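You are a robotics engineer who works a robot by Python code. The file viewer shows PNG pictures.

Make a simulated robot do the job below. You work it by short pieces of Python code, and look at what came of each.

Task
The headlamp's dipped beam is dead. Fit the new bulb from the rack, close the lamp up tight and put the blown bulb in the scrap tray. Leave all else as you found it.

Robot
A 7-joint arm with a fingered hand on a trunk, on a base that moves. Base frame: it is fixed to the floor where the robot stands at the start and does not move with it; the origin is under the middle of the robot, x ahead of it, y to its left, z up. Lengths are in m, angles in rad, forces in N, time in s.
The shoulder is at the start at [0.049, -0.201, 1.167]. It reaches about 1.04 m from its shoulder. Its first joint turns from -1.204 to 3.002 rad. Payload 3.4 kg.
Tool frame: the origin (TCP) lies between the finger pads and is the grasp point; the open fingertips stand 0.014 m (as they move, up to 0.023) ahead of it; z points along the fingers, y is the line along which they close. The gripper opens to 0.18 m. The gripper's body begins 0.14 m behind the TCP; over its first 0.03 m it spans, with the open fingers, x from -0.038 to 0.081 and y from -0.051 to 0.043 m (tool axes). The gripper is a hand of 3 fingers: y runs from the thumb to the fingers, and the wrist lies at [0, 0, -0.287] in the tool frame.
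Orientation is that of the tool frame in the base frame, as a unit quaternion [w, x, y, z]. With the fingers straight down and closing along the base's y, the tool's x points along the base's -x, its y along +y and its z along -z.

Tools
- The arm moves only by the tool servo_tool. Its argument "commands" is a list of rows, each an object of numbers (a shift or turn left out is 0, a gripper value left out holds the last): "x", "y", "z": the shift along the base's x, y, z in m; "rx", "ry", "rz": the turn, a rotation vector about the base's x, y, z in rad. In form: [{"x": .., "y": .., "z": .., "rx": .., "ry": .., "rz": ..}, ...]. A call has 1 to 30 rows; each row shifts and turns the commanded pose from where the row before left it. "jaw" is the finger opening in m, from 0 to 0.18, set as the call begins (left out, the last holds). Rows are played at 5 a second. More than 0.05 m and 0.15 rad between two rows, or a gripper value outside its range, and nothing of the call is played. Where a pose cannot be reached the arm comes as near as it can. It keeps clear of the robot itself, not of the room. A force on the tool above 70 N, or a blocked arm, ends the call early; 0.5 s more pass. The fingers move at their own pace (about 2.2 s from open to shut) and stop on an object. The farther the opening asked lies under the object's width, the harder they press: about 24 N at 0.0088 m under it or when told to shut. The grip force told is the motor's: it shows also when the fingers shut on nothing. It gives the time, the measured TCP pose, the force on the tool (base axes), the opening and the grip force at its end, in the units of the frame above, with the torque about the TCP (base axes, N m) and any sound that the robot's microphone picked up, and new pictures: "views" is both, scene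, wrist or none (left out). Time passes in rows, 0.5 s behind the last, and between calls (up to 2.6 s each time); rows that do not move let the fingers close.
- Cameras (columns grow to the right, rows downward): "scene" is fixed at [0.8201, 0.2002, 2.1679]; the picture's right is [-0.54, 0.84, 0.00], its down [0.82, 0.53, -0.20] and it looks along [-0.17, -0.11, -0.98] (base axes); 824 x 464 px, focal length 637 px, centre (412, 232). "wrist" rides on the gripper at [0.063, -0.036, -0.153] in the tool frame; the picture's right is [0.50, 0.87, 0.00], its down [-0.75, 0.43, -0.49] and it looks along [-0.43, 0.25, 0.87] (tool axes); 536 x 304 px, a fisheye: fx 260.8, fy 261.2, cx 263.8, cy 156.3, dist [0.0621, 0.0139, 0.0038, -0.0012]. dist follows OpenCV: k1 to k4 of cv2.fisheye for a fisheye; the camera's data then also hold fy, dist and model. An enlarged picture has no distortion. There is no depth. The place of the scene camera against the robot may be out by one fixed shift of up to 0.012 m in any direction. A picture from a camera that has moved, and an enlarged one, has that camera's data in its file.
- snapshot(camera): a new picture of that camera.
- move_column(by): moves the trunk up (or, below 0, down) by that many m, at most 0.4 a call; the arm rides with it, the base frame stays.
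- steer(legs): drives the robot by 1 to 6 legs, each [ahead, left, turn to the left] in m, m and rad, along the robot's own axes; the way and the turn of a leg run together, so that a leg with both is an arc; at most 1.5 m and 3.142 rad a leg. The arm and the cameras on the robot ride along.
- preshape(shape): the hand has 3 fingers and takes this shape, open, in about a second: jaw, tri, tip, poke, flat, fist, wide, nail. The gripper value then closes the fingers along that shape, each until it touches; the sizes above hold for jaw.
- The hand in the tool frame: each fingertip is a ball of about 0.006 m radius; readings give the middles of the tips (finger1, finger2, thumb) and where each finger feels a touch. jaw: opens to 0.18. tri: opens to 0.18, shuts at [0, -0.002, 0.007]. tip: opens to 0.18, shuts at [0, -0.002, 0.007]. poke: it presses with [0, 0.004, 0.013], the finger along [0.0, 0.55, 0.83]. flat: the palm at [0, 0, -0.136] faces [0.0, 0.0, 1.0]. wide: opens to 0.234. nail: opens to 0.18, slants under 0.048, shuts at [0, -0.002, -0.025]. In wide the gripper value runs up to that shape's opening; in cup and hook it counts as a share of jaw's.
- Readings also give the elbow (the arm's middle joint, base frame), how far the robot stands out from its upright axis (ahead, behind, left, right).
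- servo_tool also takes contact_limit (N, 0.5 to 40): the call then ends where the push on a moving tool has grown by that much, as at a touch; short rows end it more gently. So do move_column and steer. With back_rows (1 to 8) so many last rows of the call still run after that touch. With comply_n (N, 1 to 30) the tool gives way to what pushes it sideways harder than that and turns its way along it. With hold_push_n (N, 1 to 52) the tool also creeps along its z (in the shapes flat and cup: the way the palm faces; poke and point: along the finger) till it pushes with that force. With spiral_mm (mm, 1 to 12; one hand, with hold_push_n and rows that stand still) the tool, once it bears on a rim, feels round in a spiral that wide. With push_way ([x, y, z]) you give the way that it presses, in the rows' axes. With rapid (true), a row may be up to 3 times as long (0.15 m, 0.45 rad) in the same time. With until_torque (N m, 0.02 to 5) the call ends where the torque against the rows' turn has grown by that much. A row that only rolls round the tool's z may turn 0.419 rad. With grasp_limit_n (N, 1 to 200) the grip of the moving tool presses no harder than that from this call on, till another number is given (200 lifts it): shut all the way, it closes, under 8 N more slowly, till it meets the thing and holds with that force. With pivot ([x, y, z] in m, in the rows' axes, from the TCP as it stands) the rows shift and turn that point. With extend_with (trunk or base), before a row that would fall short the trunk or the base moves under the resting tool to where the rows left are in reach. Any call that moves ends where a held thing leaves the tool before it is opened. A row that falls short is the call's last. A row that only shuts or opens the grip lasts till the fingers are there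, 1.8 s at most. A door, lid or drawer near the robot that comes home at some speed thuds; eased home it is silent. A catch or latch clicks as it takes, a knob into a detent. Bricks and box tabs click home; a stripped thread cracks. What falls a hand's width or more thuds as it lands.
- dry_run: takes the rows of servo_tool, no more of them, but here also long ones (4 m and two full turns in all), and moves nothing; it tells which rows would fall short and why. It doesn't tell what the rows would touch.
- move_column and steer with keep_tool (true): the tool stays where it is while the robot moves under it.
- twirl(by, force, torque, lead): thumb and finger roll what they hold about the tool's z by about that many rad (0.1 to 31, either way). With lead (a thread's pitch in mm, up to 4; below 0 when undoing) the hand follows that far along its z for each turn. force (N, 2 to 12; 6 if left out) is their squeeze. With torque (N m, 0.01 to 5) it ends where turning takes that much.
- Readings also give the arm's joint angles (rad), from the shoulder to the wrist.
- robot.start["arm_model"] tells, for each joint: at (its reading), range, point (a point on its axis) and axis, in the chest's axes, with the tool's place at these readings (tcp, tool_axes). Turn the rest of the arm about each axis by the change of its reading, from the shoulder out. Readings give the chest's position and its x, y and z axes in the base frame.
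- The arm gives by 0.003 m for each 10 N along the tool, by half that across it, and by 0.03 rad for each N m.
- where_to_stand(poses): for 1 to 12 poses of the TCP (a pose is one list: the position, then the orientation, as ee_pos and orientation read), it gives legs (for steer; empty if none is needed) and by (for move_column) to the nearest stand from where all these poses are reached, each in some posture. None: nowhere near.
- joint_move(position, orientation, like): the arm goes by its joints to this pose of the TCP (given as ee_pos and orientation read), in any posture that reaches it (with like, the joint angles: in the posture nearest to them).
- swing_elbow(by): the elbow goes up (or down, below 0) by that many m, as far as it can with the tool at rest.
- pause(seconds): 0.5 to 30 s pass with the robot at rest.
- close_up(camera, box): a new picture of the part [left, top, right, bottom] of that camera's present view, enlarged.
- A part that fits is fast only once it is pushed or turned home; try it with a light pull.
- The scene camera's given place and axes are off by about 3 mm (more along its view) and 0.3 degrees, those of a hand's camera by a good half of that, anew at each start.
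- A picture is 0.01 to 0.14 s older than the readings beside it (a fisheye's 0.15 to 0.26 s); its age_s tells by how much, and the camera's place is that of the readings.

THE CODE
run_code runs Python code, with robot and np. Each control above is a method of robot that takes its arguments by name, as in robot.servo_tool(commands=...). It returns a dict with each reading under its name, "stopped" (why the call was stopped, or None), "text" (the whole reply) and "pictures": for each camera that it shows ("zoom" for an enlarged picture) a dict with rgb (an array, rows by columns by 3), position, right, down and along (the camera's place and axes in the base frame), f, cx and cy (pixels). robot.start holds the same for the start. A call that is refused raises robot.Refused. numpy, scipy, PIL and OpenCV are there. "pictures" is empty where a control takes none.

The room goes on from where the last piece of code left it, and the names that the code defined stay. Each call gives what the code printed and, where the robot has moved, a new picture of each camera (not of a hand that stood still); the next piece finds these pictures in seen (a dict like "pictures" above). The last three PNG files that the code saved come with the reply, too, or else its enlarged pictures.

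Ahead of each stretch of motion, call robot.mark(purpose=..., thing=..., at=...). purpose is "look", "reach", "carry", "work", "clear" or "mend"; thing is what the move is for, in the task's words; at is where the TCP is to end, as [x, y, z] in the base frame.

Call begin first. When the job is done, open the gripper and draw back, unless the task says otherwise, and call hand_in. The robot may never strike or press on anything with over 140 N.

Request:
begin()

```text
The code runs in /workdir/runs/start0.
t: 0.0
ee_pos: [0.36, 0.2585, 1.0112]
orientation: [-0.001, 0.0, 1.0, 0.0]
wrist_force: [1.2, -0.5, 0.3]
ft_torque: [0.02, -0.01, 0.0]
finger_gap: 0.1801
gripper_force: 0.0
shape: jaw
fingertips: [[0.0833, 0.0481, 0.007], [-0.083, 0.0483, 0.0063], [0.0007, -0.0958, 0.0061]]
joint angles: [1.59, -0.26, -1.169, 1.787, 1.585, -2.0, 0.464]
elbow: [0.4144, -0.0714, 1.1505]
trunk travel left (down, up): [-0.275, 0.267]
robot x, y, heading: [-0.0011, -0.0016, 0.001]
stands out: [0.492, 0.256, 0.316, 0.273]
chest position: [0.0332, 0.0001, 1.169]
chest axes: [[0.9951, 0.0, -0.099], [0.0, 1.0, 0.0004], [0.099, -0.0004, 0.9951]]
at 0 s; pictures: scene, wrist
```

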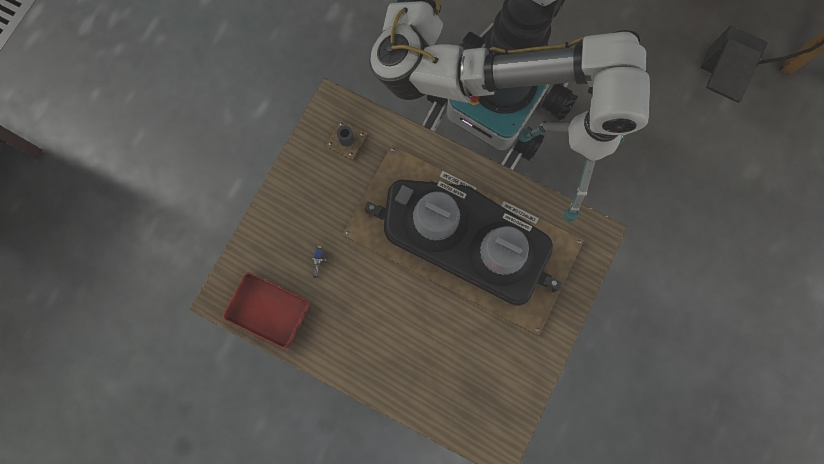

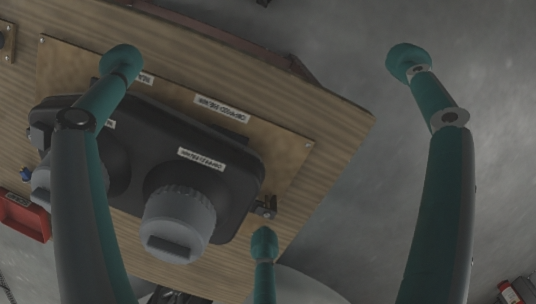

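```python
import json
print(robot.start.keys())
print(robot.start['arm_model'])
for k,p in robot.start['pictures'].items():
    print(k,{a:b for a,b in p.items() if a!='rgb'})
from PIL import Image
def zoom(cam,box,name):
    r=robot.close_up(camera=cam,box=box)
    p=r['pictures']['zoom']
    Image.fromarray(p['rgb']).save(name)
    print(name,p['rgb'].shape,{a:b for a,b in p.items() if a!='rgb'})
    return p
z1=zoom('scene',[400,160,580,300],'z1.png')
z2=zoom('scene',[300,105,400,175],'z2.png')
z3=zoom('scene',[270,230,370,300],'z3.png')
```

```text
dict_keys(['stopped', 'text', 't', 'ee_pos', 'orientation', 'wrist_force', 'ft_torque', 'finger_gap', 'gripper_force', 'shape', 'fingertips', 'joint angles', 'elbow', 'trunk travel left (down, up)', 'robot x, y, heading', 'stands out', 'chest position', 'chest axes', 'pictures', 'arm_model'])
{'at': [1.58982, -0.26005, -1.1685, 1.78774, 1.58546, -1.99962, 0.46443], 'range': [[-1.15192, 2.96706], [-0.40143, 2.56563], [-2.56563, 2.56563], [0.03491, 2.51327], [-2.86234, 2.86234], [-2.00713, 2.00713], [-3.00197, 3.00197]], 'point': [[0.0161, -0.1256, 0.0004], [0.0161, -0.2005, 0.0004], [0.1276, -0.1708, 0.0029], [0.38, -0.073, 0.021], [0.3577, 0.0336, 0.0666], [0.3087, 0.2598, 0.1625], [0.3143, 0.2597, 0.1078]], 'axis': [[0.0, -1.0, 0.0004], [0.0223, -0.0004, -0.9998], [0.9662, 0.257, 0.0214], [0.0801, -0.378, 0.9223], [-0.4474, 0.8132, 0.3721], [0.8895, 0.448, 0.0904], [0.1012, -0.0003, -0.9949]], 'slides': [False, False, False, False, False, False, False], 'tcp': [0.3378, 0.2597, -0.1232], 'tool_axes': [[-0.9949, 0.0, -0.1012], [0.0, 1.0, -0.0003], [0.1012, -0.0003, -0.9949]]}
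scene {'position': array([0.8201, 0.2002, 2.1679]), 'right': array([-0.5394,  0.8421,  0.    ]), 'down': array([ 0.8248,  0.5283, -0.2016]), 'along': array([-0.1698, -0.1088, -0.9795]), 'f': 637.4, 'cx': 412.0, 'cy': 232.0, 'age_s': 0.126}
wrist {'position': array([0.2976, 0.2214, 1.1655]), 'right': array([-0.4989,  0.8666,  0.0024]), 'down': array([0.7555, 0.4336, 0.4912]), 'along': array([ 0.4246,  0.2469, -0.8711]), 'f': 260.8, 'cx': 263.8, 'cy': 156.3, 'fy': 261.2, 'dist': array([ 0.0621,  0.0139,  0.0038, -0.0012]), 'model': 'fisheye', 'age_s': 0.165}
z1.png (464, 824, 3) {'position': array([0.8201, 0.2002, 2.1679]), 'right': array([-0.5394,  0.8421,  0.    ]), 'down': array([ 0.8248,  0.5283, -0.2016]), 'along': array([-0.1698, -0.1088, -0.9795]), 'f': 2112.6, 'cx': 153.5, 'cy': 238.6, 'age_s': 0.126}
z2.png (464, 824, 3) {'position': array([0.8201, 0.2002, 2.1679]), 'right': array([-0.5394,  0.8421,  0.    ]), 'down': array([ 0.8248,  0.5283, -0.2016]), 'along': array([-0.1698, -0.1088, -0.9795]), 'f': 4225.1, 'cx': 823.0, 'cy': 841.8, 'age_s': 0.126}
z3.png (464, 824, 3) {'position': array([0.8201, 0.2002, 2.1679]), 'right': array([-0.5394,  0.8421,  0.    ]), 'down': array([ 0.8248,  0.5283, -0.2016]), 'along': array([-0.1698, -0.1088, -0.9795]), 'f': 4225.1, 'cx': 1021.8, 'cy': 13.3, 'age_s': 0.126}
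at 0 s; pictures: z1.png, z2.png, z3.png
```

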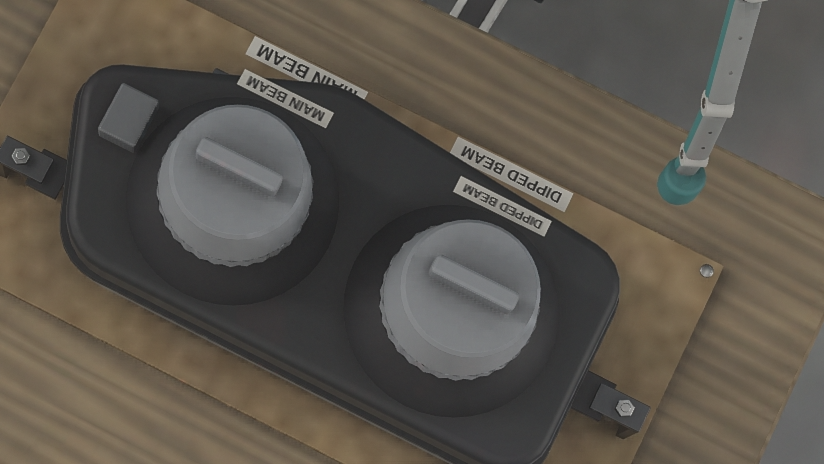

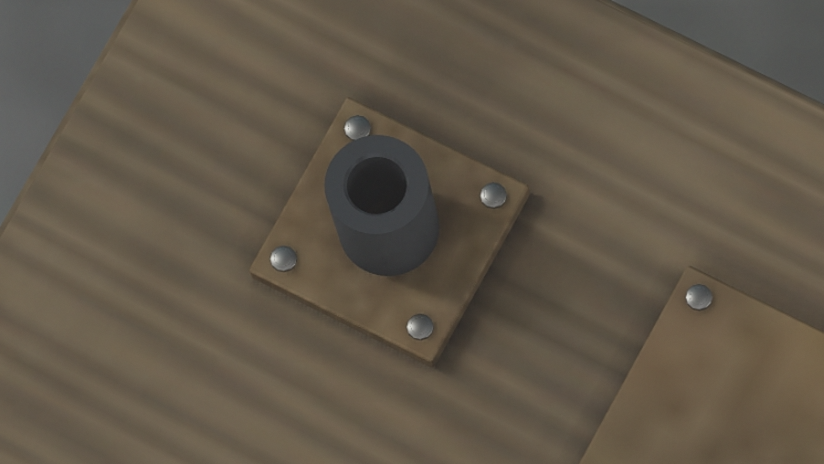

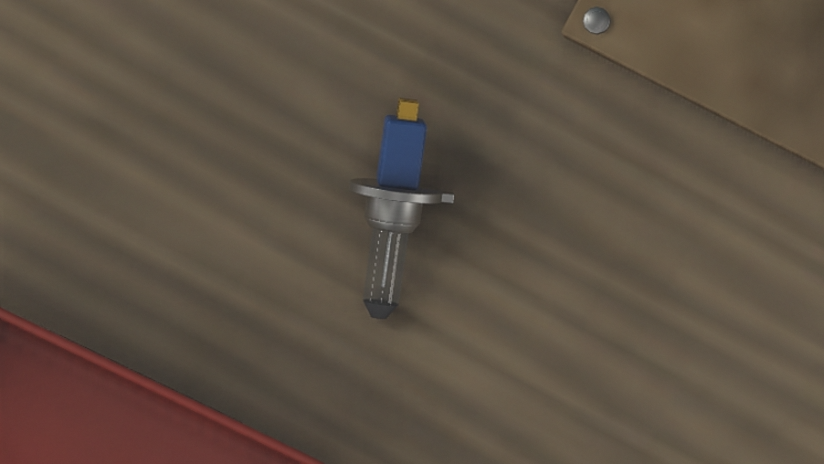

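```python
z4=zoom('wrist',[0,0,180,220],'z1.png')
z5=zoom('wrist',[100,110,300,290],'z2.png')
z6=zoom('scene',[190,230,370,370],'z3.png')
```

```text
z1.png (536, 536, 3) {'position': array([0.2976, 0.2214, 1.1655]), 'right': array([-0.4989,  0.8666,  0.0024]), 'down': array([0.7555, 0.4336, 0.4912]), 'along': array([ 0.4246,  0.2469, -0.8711]), 'f': 418.3, 'cx': 669.7, 'cy': 392.9, 'age_s': 0.165}
z2.png (536, 536, 3) {'position': array([0.2976, 0.2214, 1.1655]), 'right': array([-0.4989,  0.8666,  0.0024]), 'down': array([0.7555, 0.4336, 0.4912]), 'along': array([ 0.4246,  0.2469, -0.8711]), 'f': 587.8, 'cx': 447.5, 'cy': 144.0, 'age_s': 0.165}
z3.png (464, 824, 3) {'position': array([0.8201, 0.2002, 2.1679]), 'right': array([-0.5394,  0.8421,  0.    ]), 'down': array([ 0.8248,  0.5283, -0.2016]), 'along': array([-0.1698, -0.1088, -0.9795]), 'f': 2112.6, 'cx': 849.5, 'cy': 6.6, 'age_s': 0.126}
at 0 s; pictures: z1.png, z2.png, z3.png
```

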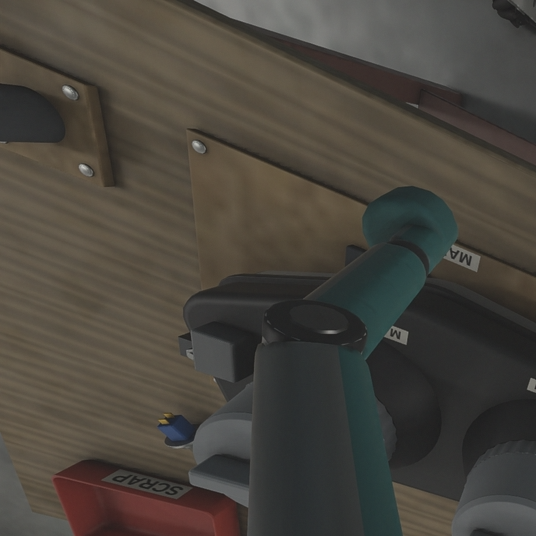

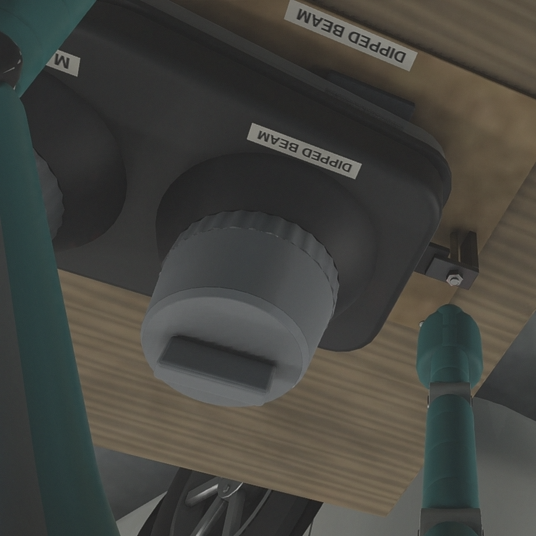

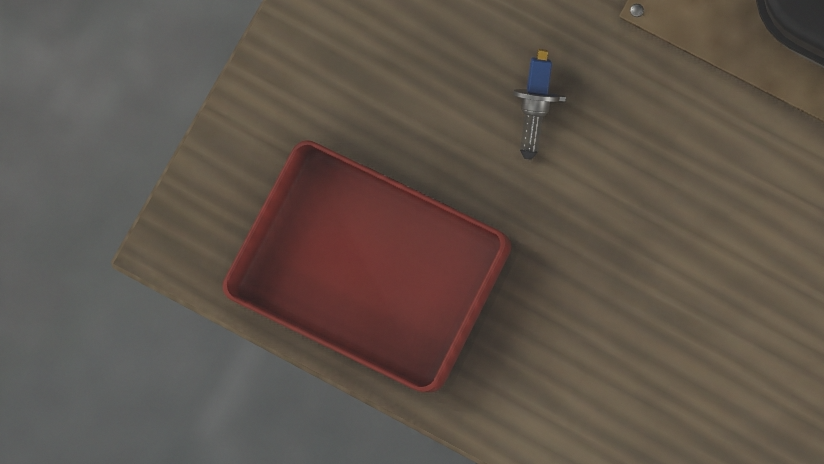

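```python
import cv2
from scipy.spatial.transform import Rotation as Rot
np.set_printoptions(precision=4,suppress=True,linewidth=150)
def ray(p,u,v):
    if p.get('model')=='fisheye':
        K=np.array([[p['f'],0,p['cx']],[0,p['fy'],p['cy']],[0,0,1]])
        xy=cv2.fisheye.undistortPoints(np.array([[[u,v]]],float),K,np.array(p['dist'],float))[0,0]
    else:
        xy=np.array([(u-p['cx'])/p['f'],(v-p['cy'])/p['f']])
    d=np.array(p['right'])*xy[0]+np.array(p['down'])*xy[1]+np.array(p['along'])
    return np.array(p['position']),d/np.linalg.norm(d)
def proj(p,X):
    d=np.array(X)-np.array(p['position'])
    c=np.array([d@p['right'],d@p['down'],d@p['along']])
    if p.get('model')=='fisheye':
        K=np.array([[p['f'],0,p['cx']],[0,p['fy'],p['cy']],[0,0,1]])
        return cv2.fisheye.distortPoints(np.array([[c[:2]/c[2]]]),K,np.array(p['dist'],float))[0,0]
    return np.array([p['cx']+p['f']*c[0]/c[2],p['cy']+p['f']*c[1]/c[2]])
def onz(p,u,v,z):
    o,d=ray(p,u,v); return o+d*(z-o[2])/d[2]
def tri(*obs):
    A=np.zeros((3,3));b=np.zeros(3);rs=[]
    for p,u,v in obs:
        o,d=ray(p,u,v);M=np.eye(3)-np.outer(d,d);A+=M;b+=M@o;rs.append((o,M))
    X=np.linalg.solve(A,b)
    return X,np.round([np.linalg.norm(M@(X-o)) for o,M in rs],4)
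print('bracket screw',tri((z5,455,279),(z1,625,408)))
print('plate screw',tri((z4,199,147),(z2,699,297)))
print('rack screw',tri((z4,70,92),(z2,493,195)))
print('rack screw',tri((z4,86,170),(z2,420,327)))
print('bulb pin',tri((z4,165,417),(z3,408,105)))
print('label c1',tri((z5,253,123),(z1,461,177)))
print('label c2',tri((z5,362,163),(z1,551,221)))
print('label2 c1',tri((z5,417,51),(z1,574,193)))
print('bar',tri((z5,160,362),(z1,430,273)),tri((z5,270,391),(z1,511,313)))
zc=zoom('scene',[475,220,535,280],'z1.png')
zw=zoom('wrist',[135,180,225,275],'z2.png')
```

```text
bracket screw (array([0.5278, 0.3594, 0.8707]), array([0.001, 0.001]))
plate screw (array([ 0.4564, -0.0798,  0.8176]), array([0.0071, 0.0071]))
rack screw (array([ 0.4638, -0.1585,  0.8157]), array([0.0073, 0.0073]))
rack screw (array([ 0.5154, -0.153 ,  0.8161]), array([0.0071, 0.0071]))
bulb pin (array([ 0.7228, -0.0933,  0.8287]), array([0.0061, 0.0061]))
label c1 (array([0.4656, 0.2015, 0.8997]), array([0.0034, 0.0034]))
label c2 (array([0.4593, 0.261 , 0.9006]), array([0.0022, 0.0022]))
label2 c1 (array([0.415 , 0.2669, 0.8295]), array([0.0017, 0.0017]))
bar (array([0.5468, 0.2147, 0.9842]), array([0.0024, 0.0024])) (array([0.5413, 0.265 , 0.9838]), array([0.0021, 0.0021]))
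z1.png (464, 824, 3) {'position': array([0.8201, 0.2002, 2.1679]), 'right': array([-0.5394,  0.8421,  0.    ]), 'down': array([ 0.8248,  0.5283, -0.2016]), 'along': array([-0.1698, -0.1088, -0.9795]), 'f': 4929.3, 'cx': -307.2, 'cy': 92.8, 'age_s': 0.126}
z2.png (536, 536, 3) {'position': array([0.2976, 0.2214, 1.1655]), 'right': array([-0.4989,  0.8666,  0.0024]), 'down': array([0.7555, 0.4336, 0.4912]), 'along': array([ 0.4246,  0.2469, -0.8711]), 'f': 1259.3, 'cx': 716.1, 'cy': -115.3, 'age_s': 0.165}
at 0 s; pictures: z1.png, z2.png
```

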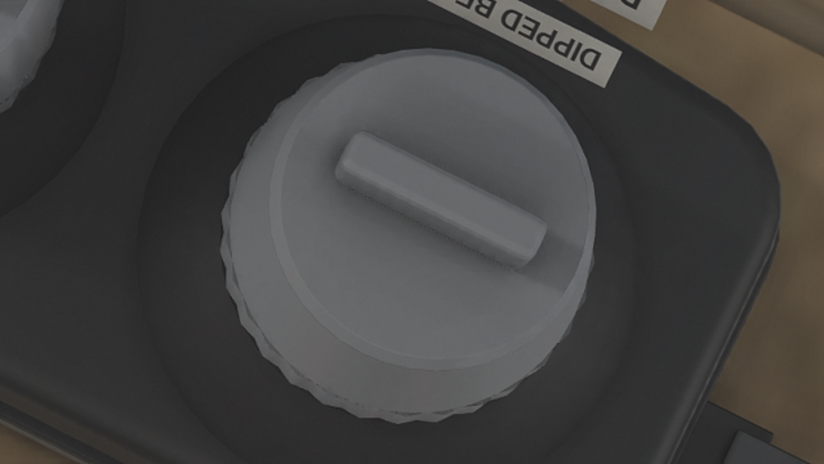

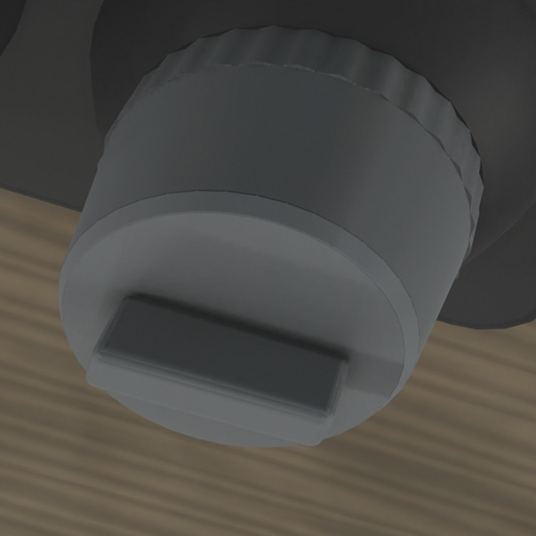

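```python
def RT(r):
    q=r['orientation'];return Rot.from_quat([q[1],q[2],q[3],q[0]]).as_matrix(),np.array(r['ee_pos'])
S=robot.start
R0,p0=RT(S)
tips=[p0+R0@np.array(t) for t in S['fingertips']]
W0=S['pictures']['wrist'];SC=S['pictures']['scene']
for t in tips: print(t,proj(W0,t),proj(SC,t))
from PIL import ImageDraw
def mark(p,pts,name,r=4,scale=1):
    im=Image.fromarray(p['rgb']).convert('RGB')
    if scale!=1: im=im.resize((im.width*scale,im.height*scale),Image.LANCZOS)
    d=ImageDraw.Draw(im)
    for X in pts:
        u,v=(proj(p,X)+0.0)*scale
        d.line([u-r,v,u+r,v],fill=(255,0,0));d.line([u,v-r,u,v+r],fill=(255,0,0))
    im.save(name)
za=zoom('scene',[505,110,640,230],'z1.png');mark(za,tips,'z1.png')
zb=zoom('wrist',[370,30,480,150],'z2.png');mark(zb,tips,'z2.png')
zb2=zoom('wrist',[220,210,310,304],'z3.png');mark(zb2,tips,'z3.png')
```

```text
[0.2767 0.3066 1.0044] [393.1842  66.69  ] [611.8922 149.7755]
[0.443  0.3068 1.0047] [265.0428 233.9764] [568.8059 221.1793]
[0.3593 0.1627 1.0051] [136.1327  66.4628] [525.2454 145.6404]
z1.png (464, 824, 3) {'position': array([0.8201, 0.2002, 2.1679]), 'right': array([-0.5394,  0.8421,  0.    ]), 'down': array([ 0.8248,  0.5283, -0.2016]), 'along': array([-0.1698, -0.1088, -0.9795]), 'f': 2464.7, 'cx': -208.6, 'cy': 471.7, 'age_s': 0.126}
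z2.png (536, 536, 3) {'position': array([0.2976, 0.2214, 1.1655]), 'right': array([-0.4989,  0.8666,  0.0024]), 'down': array([0.7555, 0.4336, 0.4912]), 'along': array([ 0.4246,  0.2469, -0.8711]), 'f': 799.0, 'cx': -341.0, 'cy': 533.6, 'age_s': 0.165}
z3.png (536, 536, 3) {'position': array([0.2976, 0.2214, 1.1655]), 'right': array([-0.4989,  0.8666,  0.0024]), 'down': array([0.7555, 0.4336, 0.4912]), 'along': array([ 0.4246,  0.2469, -0.8711]), 'f': 1286.1, 'cx': 260.9, 'cy': -267.6, 'age_s': 0.165}
at 0 s; pictures: z1.png, z2.png, z3.png
```

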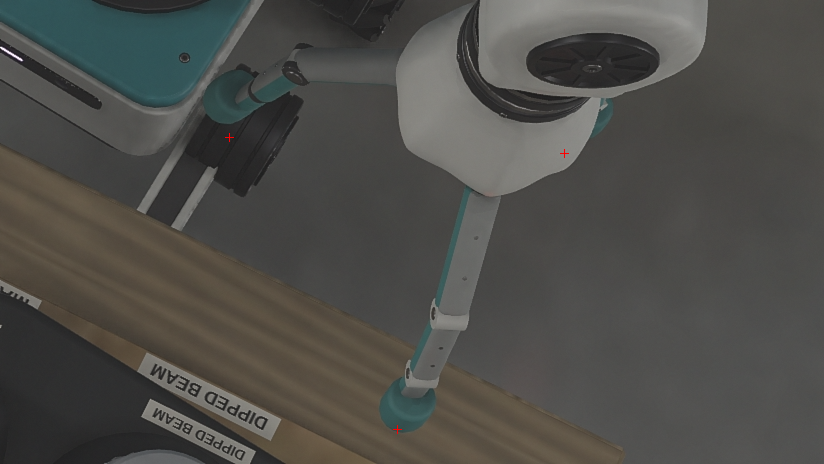

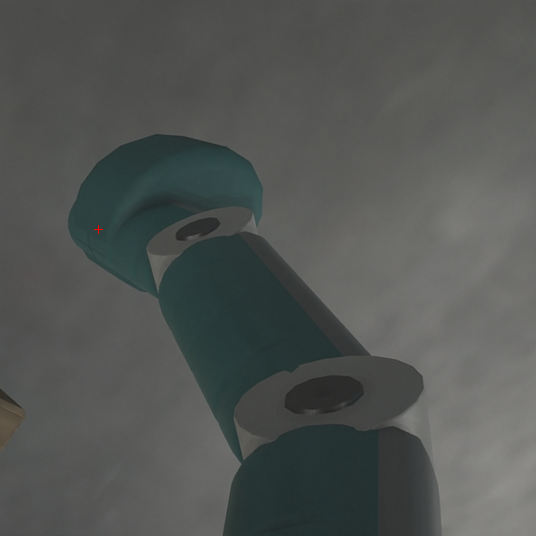

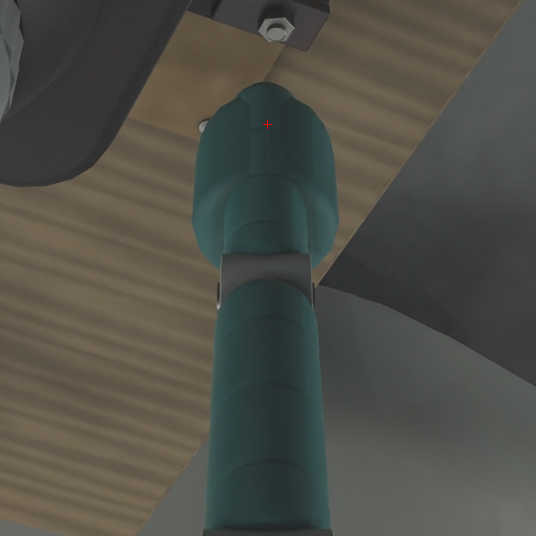

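```python
from scipy.optimize import least_squares
def shifted(p,s):
    q=dict(p);q['position']=np.array(p['position'])+s;return q
pairs=[((z5,455,279),(z1,625,408)),((z4,199,147),(z2,699,297)),((z4,70,92),(z2,493,195)),((z4,86,170),(z2,420,327)),((z5,253,123),(z1,461,177)),((z5,362,163),(z1,551,221)),((z5,417,51),(z1,574,193))]
def res(s):
    out=[]
    for a,b in pairs:
        o1,d1=ray(*a);o2,d2=ray(shifted(b[0],s),b[1],b[2]);n=np.cross(d1,d2);n/=np.linalg.norm(n);out.append((o2-o1)@n/0.001)
    return np.r_[out,s/0.012]
sol=least_squares(res,np.zeros(3));sh=sol.x;print(sh,sol.fun)
for a,b in pairs: print(tri(a,(shifted(b[0],sh),b[1],b[2])))
SCs=shifted(SC,sh)
for n,(u,v) in dict(t1=(325,79),t2=(626,228),t3=(192,308),tray=(267,311),rack=(347,141),bulb=(318,260)).items(): print(n,onz(SCs,u,v,0.81))
print('cap',tri((zw,240,315),(shifted(zc,sh),433,208)))
print('bar',tri((zw,87,380),(shifted(zc,sh),336,175)),tri((zw,320,443),(shifted(zc,sh),523,267)))
def quat(R):
    q=Rot.from_matrix(R).as_quat();return [float(q[3]),float(q[0]),float(q[1]),float(q[2])]
def Rdown(yaw_deg):  # heading of the tool's y
    return Rot.from_euler('z',yaw_deg-90,degrees=True).as_matrix()@np.diag([-1,1,-1.])
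def dry(pts,r0):
    R,p=RT(r0);rows=[]
    for P,Q in pts:
        d=np.array(P)-p;w=Rot.from_matrix(Q@R.T).as_rotvec();p=np.array(P);R=Q
        rows.append(dict(zip(['x','y','z','rx','ry','rz'],map(float,np.r_[d,w]))))
    r=robot.dry_run(commands=rows);print(r['text']);return r
r=dry([((0.55,0.23,1.06),Rdown(6)),((0.55,0.23,0.95),Rdown(6)),((0.55,0.23,0.95),Rdown(96)),((0.55,0.23,1.06),Rdown(96)),((0.72,0.15,1.0),Rdown(96)),((0.72,0.15,0.85),Rdown(96))],S)
r=dry([((0.55,0.23,1.06),Rdown(60)),((0.88,-0.14,0.95),Rdown(60))],S)
print(robot.where_to_stand(poses=[[0.55,0.23,1.06]+quat(Rdown(6)),[0.55,0.23,0.92]+quat(Rdown(6)),[0.88,-0.14,0.88]+quat(Rdown(60)),[0.49,-0.19,0.88]+quat(Rdown(60)),[0.75,0.2,0.85]+quat(Rdown(60))])['text'])
```

```text
[ 0.0118  0.0064 -0.0065] [-1.0106 -0.1699 -0.1886 -0.1624  0.5027  0.0265  0.7326  0.983   0.5337 -0.5424]
(array([0.5382, 0.3662, 0.8573]), array([0.0005, 0.0005]))
(array([ 0.4631, -0.079 ,  0.8103]), array([0.0001, 0.0001]))
(array([ 0.4702, -0.1572,  0.81  ]), array([0.0001, 0.0001]))
(array([ 0.5223, -0.1521,  0.81  ]), array([0.0001, 0.0001]))
(array([0.4749, 0.2042, 0.8853]), array([0.0003, 0.0003]))
(array([0.4687, 0.2657, 0.8848]), array([0., 0.]))
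(array([0.4224, 0.2721, 0.8075]), array([0.0004, 0.0004]))
t1 [ 0.405  -0.3022  0.81  ]
t2 [0.34   0.4423 0.81  ]
t3 [ 0.9864 -0.2465  0.81  ]
tray [ 0.9061 -0.1094  0.81  ]
rack [ 0.5013 -0.1773  0.81  ]
bulb [ 0.758  -0.0802  0.81  ]
cap (array([0.5498, 0.242 , 0.9617]), array([0.0011, 0.0011]))
bar (array([0.5602, 0.2178, 0.9819]), array([0.0006, 0.0006])) (array([0.5551, 0.2683, 0.9817]), array([0.0001, 0.0001]))
would fall short: row 5, 6 (row 5: joint 2 at its end (1 is at the shoulder); short by 0.019 m and 0.0 rad; another posture of the arm reaches the last pose; with extend_with the robot looks for a place from which the rows are in reach)
fingertips at the last pose, as now bent (base frame): [[0.631, 0.19, 0.843], [0.796, 0.207, 0.844], [0.729, 0.055, 0.844]]
would fall short: row 2 (row 2: the arm is stretched; short by 0.151 m and 0.0 rad; no clear posture reaches the last pose from here; it does with the base 0.2 m ahead and 0.0 to the left; it does with the tool turned by [0.14, -0.506, 0.0] rad about the base axes; with extend_with the robot looks for a place from which the rows are in reach)
fingertips at the last pose, as now bent (base frame): [[0.831, -0.056, 0.943], [0.975, -0.139, 0.944], [0.831, -0.222, 0.944]]
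legs: [[0.075, 0.0, 0.0], [0.0, 0.0, 0.524]]
by: -0.2
at 0 s; pictures: scene, wrist
```

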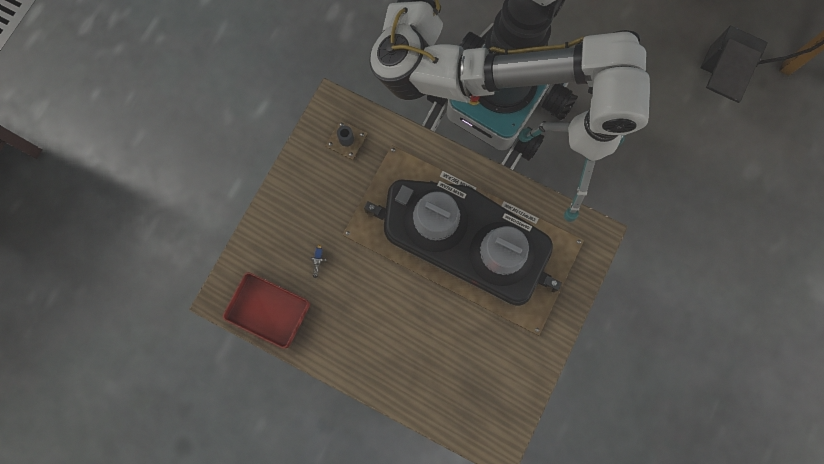

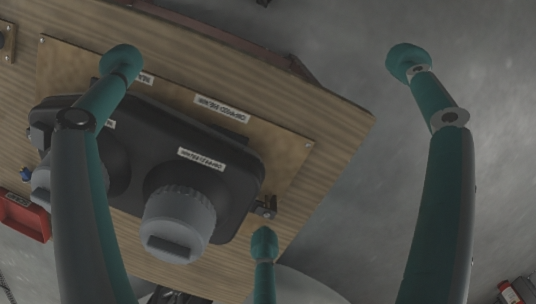

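```python
zz=zoom('scene',[360,0,660,180],'z1.png')
AM=S['arm_model'];q0=np.array(AM['at']);RNG=np.array(AM['range']);PT=np.array(AM['point']);AX=np.array(AM['axis']);AX/=np.linalg.norm(AX,axis=1)[:,None]
TA=np.array(AM['tool_axes']).T
def chest(r):
    return np.array(r['chest axes']).T,np.array(r['chest position'])
def fk(q,ch,full=False):
    R=np.eye(3);t=np.zeros(3);pts=[]
    for i in range(7):
        pts.append(R@PT[i]+t)
        Ri=Rot.from_rotvec(AX[i]*(q[i]-q0[i])).as_matrix()
        t=t+R@(PT[i]-Ri@PT[i]);R=R@Ri
    C,c=ch
    P=C@(R@np.array(AM['tcp'])+t)+c;Q=C@R@TA
    if full: return P,Q,[C@x+c for x in pts]
    return P,Q
print(fk(q0,chest(S),True))
def ik(P,Q,qi,ch,w=0.01):
    def f(q):
        p,R=fk(q,ch);return np.r_[(p-P)*10,Rot.from_matrix(R@Q.T).as_rotvec()*3,w*(q-qi)]
    s=least_squares(f,np.clip(qi,RNG[:,0]+1e-3,RNG[:,1]-1e-3),bounds=(RNG[:,0],RNG[:,1]))
    return s.x,np.linalg.norm(s.fun[:3])/10,np.linalg.norm(s.fun[3:6])/3
ch=chest(S)
for P in [(0.55,0.242,1.07),(0.55,0.242,0.94),(0.62,-0.2,0.84),(0.73,0.03,0.84),(0.495,-0.185,0.88)]:
    q,e,er=ik(np.array(P),Rdown(60),q0,ch);print(P,q,round(e,4),round(er,4),fk(q,ch,True)[2][3])
```

```text
z1.png (464, 824, 3) {'position': array([0.8201, 0.2002, 2.1679]), 'right': array([-0.5394,  0.8421,  0.    ]), 'down': array([ 0.8248,  0.5283, -0.2016]), 'along': array([-0.1698, -0.1088, -0.9795]), 'f': 1643.1, 'cx': 159.4, 'cy': 598.0, 'age_s': 0.126}
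(array([0.3571, 0.2598, 1.0131]), array([[-1.    , -0.    ,  0.0022],
       [ 0.    ,  1.    ,  0.0001],
       [-0.0022,  0.0001, -1.    ]]), [array([ 0.0493, -0.1255,  1.1678]), array([ 0.0493, -0.2004,  1.1677]), array([ 0.1605, -0.1707,  1.1592]), array([ 0.4134, -0.0729,  1.1522]), array([0.3957, 0.0337, 1.1999]), array([0.3565, 0.2598, 1.3002]), array([0.3566, 0.2598, 1.2453])])
(0.55, 0.242, 1.07) [ 1.7718 -0.2713 -1.1433  1.1577  1.5024 -1.9766  0.3896] 0.0 0.0 [ 0.4088 -0.0691  1.219 ]
(0.55, 0.242, 0.94) [ 1.567  -0.2076 -1.2871  1.3024  1.3904 -1.8356  0.4246] 0.0 0.0 [ 0.4185 -0.0909  1.1398]
(0.62, -0.2, 0.84) [ 1.3067  0.7271 -1.1895  1.7693  1.3324 -1.7521 -0.0781] 0.0 0.0 [ 0.3411 -0.4339  1.0706]
(0.73, 0.03, 0.84) [ 1.508   0.0418 -1.374   0.9568  1.3314 -1.6324 -0.1553] 0.0 0.0 [ 0.4312 -0.185   1.1129]
(0.495, -0.185, 0.88) [ 1.2402  0.8868 -1.0763  2.2303  1.451  -1.8532  0.2129] 0.0 0.0 [ 0.2969 -0.4808  1.0719]
at 0 s; pictures: z1.png
```

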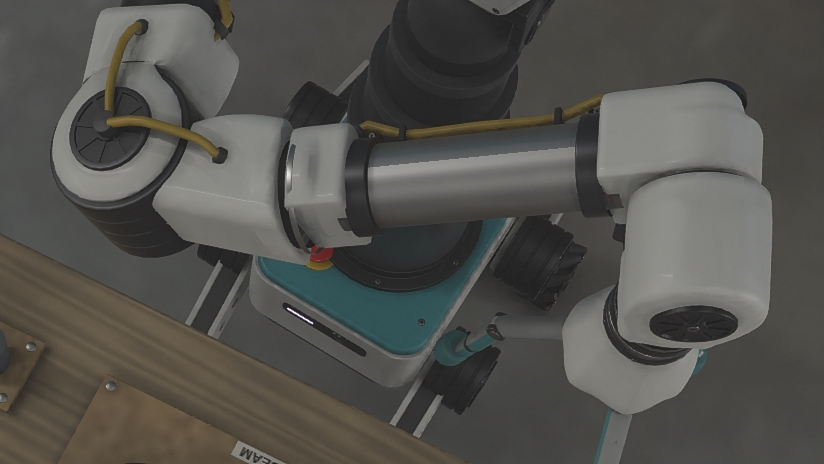

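```python
from scipy.interpolate import PchipInterpolator
from scipy.spatial.transform import Slerp
KEYS=['x','y','z','rx','ry','rz']
cur=S
LOG=[]
def show(r):
    R,p=RT(r)
    yaw=np.degrees(np.arctan2(R[1,1],R[0,1]))
    print('t',r['t'],'pos',p,'zaxis',R[:,2],'yaw_y %.1f'%yaw,'F',r['wrist_force'],'T',r['ft_torque'],'gap',r['finger_gap'],'grip',r['gripper_force'],'stopped',r['stopped'])
def upd(r,verbose=False):
    global cur
    cur=r;LOG.append(r)
    if verbose: print(r['text'])
    else:
        show(r)
        for l in r['text'].split('\n'):
            if any(k in l.lower() for k in ['sound','touch','short','click','thud','heard']): print('   ',l)
    return r
def plan(wps,v=0.04,w=0.13,start=None,ease=True):
    R,p=RT(cur) if start is None else start
    Ps=[p]+[np.array(a,float) for a,b in wps];Rs=[R]
    for a,b in wps: Rs.append(Rs[-1] if b is None else b)
    seg=[max(np.linalg.norm(Ps[i+1]-Ps[i])/v,Rot.from_matrix(Rs[i+1]@Rs[i].T).magnitude()/w,1e-3) for i in range(len(wps))]
    T=np.r_[0,np.cumsum(seg)]
    fp=PchipInterpolator(T,np.array(Ps)) if len(Ps)>2 else (lambda s:Ps[0]+np.outer(s/T[-1],Ps[1]-Ps[0]))
    fr=Slerp(T,Rot.from_matrix(np.array(Rs)))
    n=max(1,int(np.ceil(T[-1]))+(2 if ease and T[-1]>1.5 else 0))
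    while True:
        wt=np.ones(n)
        if ease and n>=4: wt[0]=wt[-1]=0.35;wt[1]=min(wt[1],0.75);wt[-2]=min(wt[-2],0.75)
        s=np.clip(np.r_[0,np.cumsum(wt)]/wt.sum()*T[-1],0,T[-1])
        P=fp(s);Q=fr(s)
        d=np.diff(P,axis=0);rv=(Q[1:]*Q[:-1].inv()).as_rotvec()
        if np.linalg.norm(d,axis=1).max()<0.0495 and np.linalg.norm(rv,axis=1).max()<0.149: break
        n+=1
    return [dict(zip(KEYS,map(float,np.r_[a,b]))) for a,b in zip(d,rv)]
def go(wps,v=0.04,w=0.13,ease=True,verbose=False,**kw):
    rows=plan(wps,v,w,ease=ease)
    while rows:
        k=dict(kw)
        if len(rows)>30: k.pop('views',None)
        r=robot.servo_tool(commands=rows[:30],**k);rows=rows[30:]
        if r['stopped']: break
    return upd(r,verbose)
def still(n=3,verbose=False,**kw):
    return upd(robot.servo_tool(commands=[{'x':0.0}]*n,**kw),verbose)
wps=[((0.43,0.252,1.035),Rdown(58)),((0.55,0.242,1.04),Rdown(6))]
print(robot.dry_run(commands=plan(wps))['text'])
robot.mark(purpose='reach',thing='dipped beam cap',at=[0.55,0.242,0.95])
r=go(wps,jaw=0.11,views='both',verbose=True)
W1=r['pictures']['wrist'];r1=r
```

```text
every row is in reach
fingertips at the last pose, as now bent (base frame): [[0.588, 0.33, 1.033], [0.605, 0.165, 1.034], [0.453, 0.233, 1.034]]
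t: 4.2
ee_pos: [0.5482, 0.2431, 1.0419]
orientation: [-0.003, 0.668, 0.744, -0.002]
wrist_force: [-0.4, 0.1, -0.1]
ft_torque: [0.02, 0.01, 0.0]
finger_gap: 0.11
gripper_force: 0.1
shape: jaw
fingertips: [[0.0531, 0.0307, 0.0082], [-0.0529, 0.0305, 0.0075], [-0.0003, -0.0608, 0.0072]]
joint angles: [1.932, -0.204, -1.445, 1.21, 1.794, -1.726, 1.34]
elbow: [0.4023, -0.0893, 1.2671]
joints allow a turn about the tool's z of: [1.745, -4.363]
trunk travel left (down, up): [-0.275, 0.267]
robot x, y, heading: [-0.0011, -0.0016, 0.001]
stands out: [0.606, 0.256, 0.325, 0.271]
chest position: [0.0337, 0.0, 1.1693]
chest axes: [[0.9951, 0.0, -0.0991], [0.0, 1.0, 0.0005], [0.0991, -0.0005, 0.9951]]
at 4 s; pictures: scene, wrist
```

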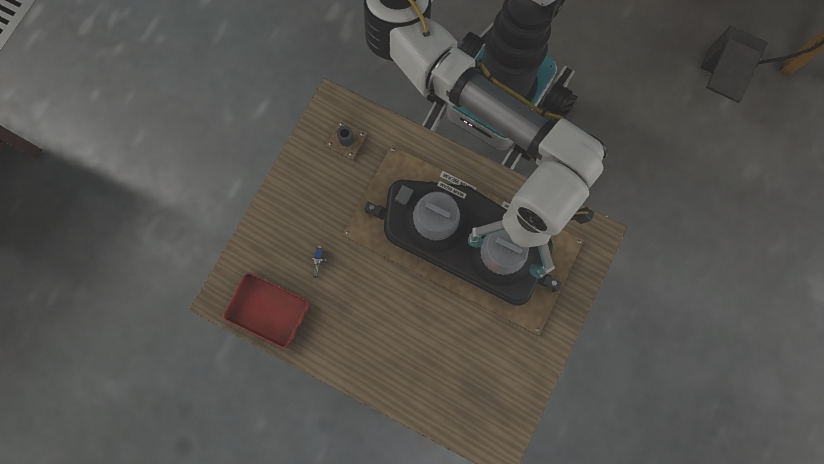

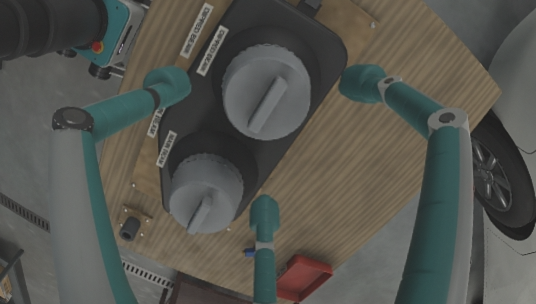

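```python
a1=zoom('wrist',[205,30,330,155],'z1.png')
a2=zoom('wrist',[100,170,340,304],'z2.png')
a3=zoom('wrist',[130,30,250,150],'z3.png')
```

```text
z1.png (536, 536, 3) {'position': array([0.506 , 0.301 , 1.1955]), 'right': array([ 0.8074,  0.59  , -0.003 ]), 'down': array([ 0.5156, -0.7031,  0.4896]), 'along': array([ 0.2868, -0.3968, -0.872 ]), 'f': 1029.3, 'cx': 251.5, 'cy': 541.1, 'age_s': 0.17}
z2.png (536, 536, 3) {'position': array([0.506 , 0.301 , 1.1955]), 'right': array([ 0.8074,  0.59  , -0.003 ]), 'down': array([ 0.5156, -0.7031,  0.4896]), 'along': array([ 0.2868, -0.3968, -0.872 ]), 'f': 485.5, 'cx': 376.7, 'cy': 85.4, 'age_s': 0.17}
z3.png (536, 536, 3) {'position': array([0.506 , 0.301 , 1.1955]), 'right': array([ 0.8074,  0.59  , -0.003 ]), 'down': array([ 0.5156, -0.7031,  0.4896]), 'along': array([ 0.2868, -0.3968, -0.872 ]), 'f': 994.6, 'cx': 588.6, 'cy': 557.3, 'age_s': 0.17}
at 4 s; pictures: z1.png, z2.png, z3.png
```

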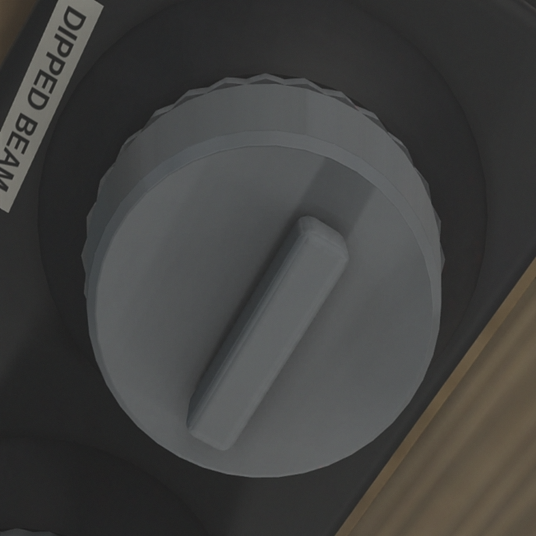

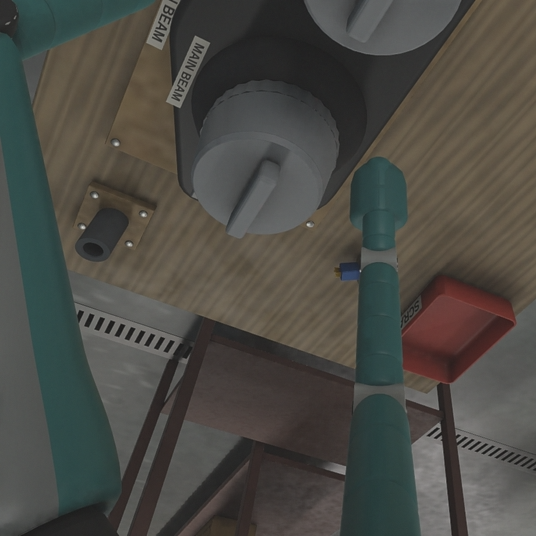

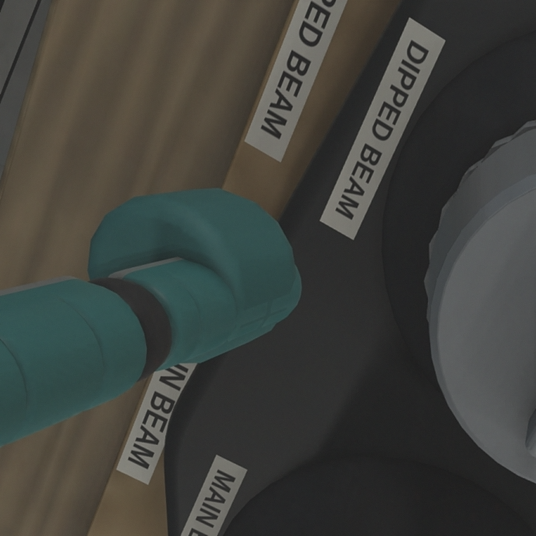

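```python
def fitcirc(obs,x0,fixz=None,fixr=None):
    def f(x):
        z=x[2] if fixz is None else fixz; rr=x[3] if fixr is None else fixr
        return np.array([np.linalg.norm(onz(p,u,v,z)[:2]-x[:2])-rr for p,pts in obs for u,v in pts])*1000
    s=least_squares(f,np.array(x0,float),x_scale=0.001);return s.x,np.round(s.fun,2)
def circ(c,r,n=48):
    a=np.linspace(0,2*np.pi,n,endpoint=False);return [np.array([c[0]+r*np.cos(t),c[1]+r*np.sin(t),c[2]]) for t in a]
c,e=fitcirc([(a1,[(97,310),(265,146),(432,300),(262,476),(147,200),(378,190)]),(zw,[(210,211),(405,345),(260,447),(310,235),(120,229)])],[0.55,0.24,0.96,0.04]);print(c,e)
print('label corner',tri((z5,253,123),(a3,320,219)),tri((z5,362,163),(a3,410,18)),tri((z5,247,140),(a3,353,239)))
print('plate screw',tri((z4,199,147),(a2,116,143)))
print('rack screws',tri((z4,70,92),(a2,95,196)),tri((z4,86,170),(a2,144,214)))
tr=[([(z5,253,123),(a3,320,219)],(z1,461,177)),([(z5,362,163),(a3,410,18)],(z1,551,221)),([(z4,199,147),(a2,116,143)],(z2,699,297)),([(z4,70,92),(a2,95,196)],(z2,493,195)),([(z4,86,170),(a2,144,214)],(z2,420,327)),([(a2,310,225)],(z3,596,20)),([(a2,129,244)],(z2,283,258)),([(a2,82,227)],(z2,357,127)),([(z5,455,279)],(z1,625,408))]
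def res(s):
    out=[]
    for ws,b in tr:
        obs=ws+[(shifted(b[0],s),b[1],b[2])];X,_=tri(*obs)
        for p,u,v in obs:
            o,d=ray(p,u,v);out+=list(((X-o)-d*((X-o)@d))/0.001)
    return np.r_[out,s/0.012]
sh=least_squares(res,sh,x_scale=0.001).x;print(sh)
for ws,b in tr: print(tri(*(ws+[(shifted(b[0],sh),b[1],b[2])])))
print(fitcirc([(shifted(zc,sh),[(283,210),(433,357),(590,215),(433,52)])],c,fixz=c[2]))
mark(a1,circ(c[:3],c[3]),'z1.png',r=2);mark(zw,circ(c[:3],c[3]),'z2.png',r=2)
```

```text
[0.5508 0.2435 0.9662 0.0382] [-0.06  1.11  0.15 -0.8  -0.17  0.67  0.38 -1.6   0.16 -0.67  0.83]
label corner (array([0.4744, 0.205 , 0.8851]), array([0.0012, 0.0012])) (array([0.4686, 0.2667, 0.8843]), array([0.0011, 0.0011])) (array([0.4854, 0.206 , 0.8859]), array([0.0012, 0.0012]))
plate screw (array([ 0.465 , -0.0821,  0.8058]), array([0.0005, 0.0005]))
rack screws (array([ 0.4729, -0.1629,  0.8044]), array([0.0002, 0.0002])) (array([ 0.5253, -0.1567,  0.8047]), array([0.0006, 0.0006]))
[0.0171 0.007  0.0036]
(array([0.4755, 0.2048, 0.8831]), array([0.0011, 0.0018, 0.0012]))
(array([0.4695, 0.2668, 0.8825]), array([0.001 , 0.0016, 0.001 ]))
(array([ 0.4648, -0.0815,  0.8065]), array([0.0006, 0.0006, 0.0002]))
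(array([ 0.4723, -0.1605,  0.8064]), array([0.0004, 0.0008, 0.0005]))
(array([ 0.5247, -0.1553,  0.806 ]), array([0.0007, 0.0009, 0.0004]))
(array([ 0.6784, -0.0613,  0.8064]), array([0.0003, 0.0003]))
(array([ 0.5293, -0.208 ,  0.8058]), array([0.0004, 0.0004]))
(array([ 0.4771, -0.2129,  0.8064]), array([0.0006, 0.0006]))
(array([0.5407, 0.3681, 0.854 ]), array([0.0001, 0.0001]))
(array([ 0.5523,  0.2441, -0.1729,  0.0384]), array([-0.18,  0.19, -0.17,  0.17]))
at 4 s; pictures: z1.png, z2.png
```

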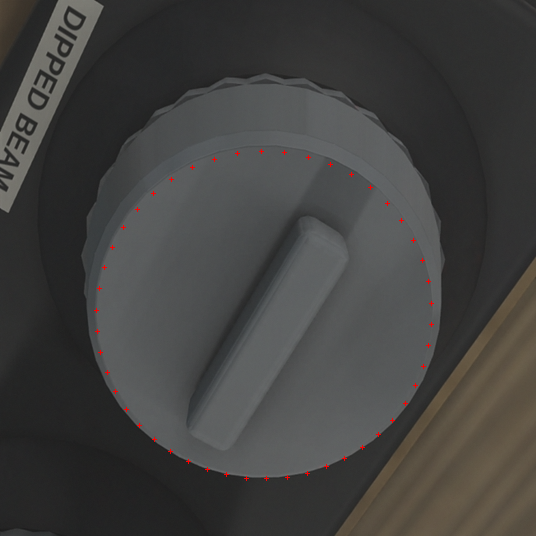

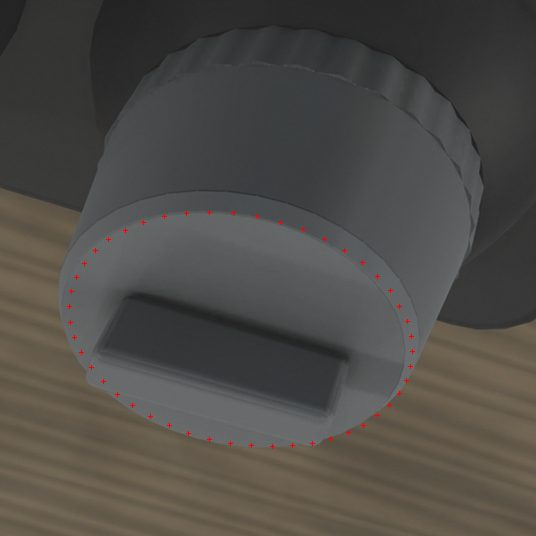

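```python
CAP=np.array([0.551,0.2437])
robot.mark(purpose='reach',thing='dipped beam cap',at=[0.551,0.2437,0.945])
r=go([((CAP[0],CAP[1],0.945),Rdown(6))],v=0.03,views='wrist')
W2=r['pictures']['wrist'];a4=zoom('wrist',[150,30,380,260],'z1.png')
```

```text
t 6.0 pos [0.551  0.2438 0.9431] zaxis [ 0.0043 -0.0012 -1.    ] yaw_y 6.0 F [0.3, -0.4, -0.3] T [0.0, -0.01, 0.04] gap 0.11 grip 0.1 stopped None
z1.png (536, 536, 3) {'position': array([0.5072, 0.3005, 1.0967]), 'right': array([0.8079, 0.5894, 0.0047]), 'down': array([ 0.51  , -0.7029,  0.4957]), 'along': array([ 0.2954, -0.3981, -0.8685]), 'f': 538.0, 'cx': 264.6, 'cy': 296.9, 'age_s': 0.188}
at 6 s; pictures: scene, wrist, z1.png
```

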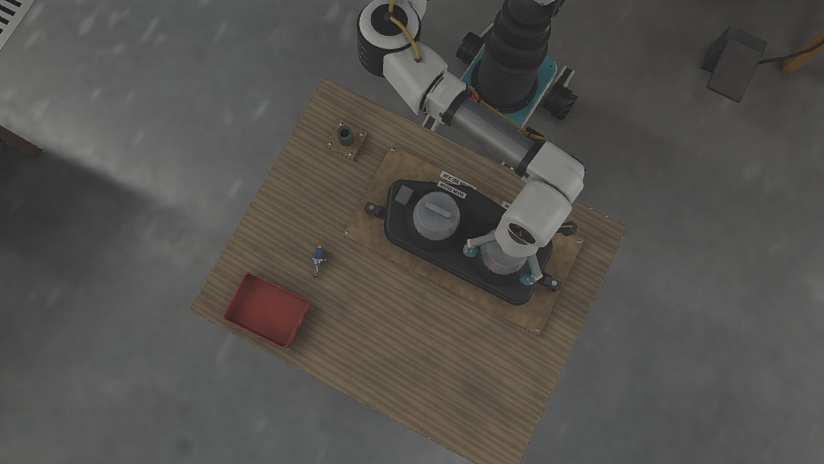

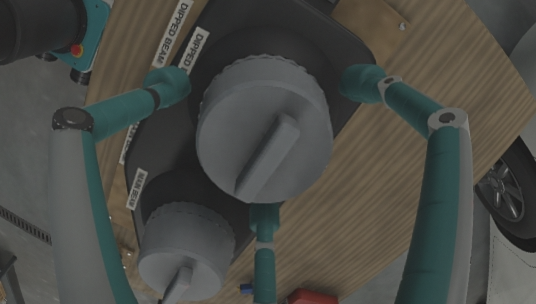

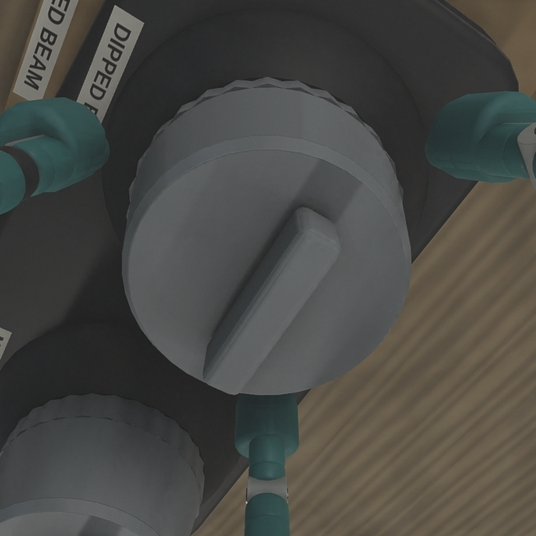

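```python
print(fitcirc([(a4,[(128,272),(267,150),(405,270),(300,393),(160,350),(180,185),(355,188)]),(a1,[(97,310),(265,146),(432,300),(262,476),(147,200),(378,190)])],[0.55,0.24,0.96,0.04]))
r=still(4,verbose=True,jaw=0.07,views='wrist')
```

```text
(array([0.5496, 0.2449, 0.9705, 0.037 ]), array([ 0.24,  0.37, -0.47, -0.15, -0.45, -1.01, -1.85,  0.38,  1.12,  0.7 ,  0.31, -0.04,  0.85]))
t: 7.5
ee_pos: [0.5499, 0.2432, 0.9422]
orientation: [0.003, 0.668, 0.744, 0.001]
wrist_force: [-3.0, -1.2, 1.4]
mean force: [-1.2, -0.64, -0.05]
ft_torque: [0.02, -0.05, 0.24]
finger_gap: 0.0816
gripper_force: 24.3
shape: jaw
fingertips: [[0.0417, 0.023, 0.007], [-0.0413, 0.0252, 0.0069], [-0.0008, -0.0468, 0.0054]]
touch: [[0.0384, 0.023, 0.0079], [-0.0379, 0.0232, 0.0071], [0.0015, -0.0437, 0.0076]]
joint angles: [1.794, -0.176, -1.555, 1.312, 1.688, -1.597, 1.382]
elbow: [0.4179, -0.0977, 1.2201]
joints allow a turn about the tool's z of: [1.571, -4.363]
trunk travel left (down, up): [-0.275, 0.267]
robot x, y, heading: [-0.0011, -0.0016, 0.001]
stands out: [0.605, 0.256, 0.325, 0.27]
chest position: [0.0326, -0.0006, 1.1711]
chest axes: [[0.9953, 0.0001, -0.0966], [0.0, 1.0, 0.0009], [0.0966, -0.0009, 0.9953]]
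at 8 s; pictures: scene, wrist
```

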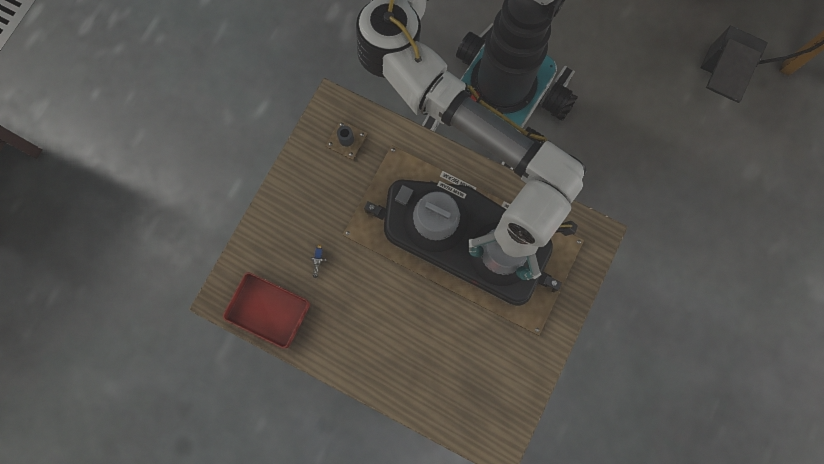

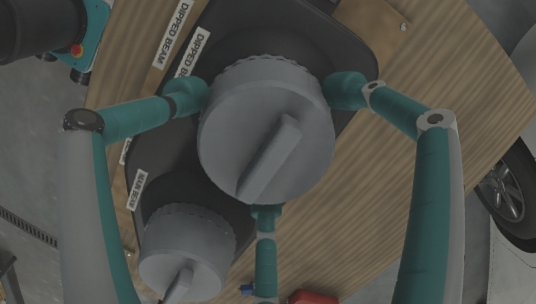

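```python
r_capgrip=cur
robot.mark(purpose='work',thing='dipped beam cap',at=[0.55,0.2435,0.943])
r=upd(robot.servo_tool(commands=[{'rz':0.07}]*9,until_torque=1.5,views='wrist'),True)
```

```text
t: 9.9
ee_pos: [0.5495, 0.2425, 0.9432]
orientation: [0.001, 0.411, 0.912, 0.002]
wrist_force: [-2.5, -1.1, 0.5]
ft_torque: [0.03, -0.05, -0.03]
finger_gap: 0.0815
gripper_force: 24.1
shape: jaw
fingertips: [[0.0417, 0.023, 0.007], [-0.0399, 0.0246, 0.0069], [-0.0008, -0.0468, 0.0054]]
touch: [[0.0396, 0.0217, 0.0084], [-0.0371, 0.0223, 0.0074], [0.0012, -0.0436, 0.0074]]
joint angles: [1.792, -0.173, -1.536, 1.314, 1.681, -1.609, 0.766]
elbow: [0.4209, -0.1032, 1.2145]
joints allow a turn about the tool's z of: [2.269, -3.665]
trunk travel left (down, up): [-0.275, 0.267]
robot x, y, heading: [-0.0011, -0.0016, 0.001]
stands out: [0.632, 0.256, 0.325, 0.27]
chest position: [0.0327, -0.0009, 1.1659]
chest axes: [[0.9949, 0.0001, -0.1004], [0.0, 1.0, 0.0009], [0.1004, -0.0009, 0.9949]]
at 10 s; pictures: scene, wrist
```

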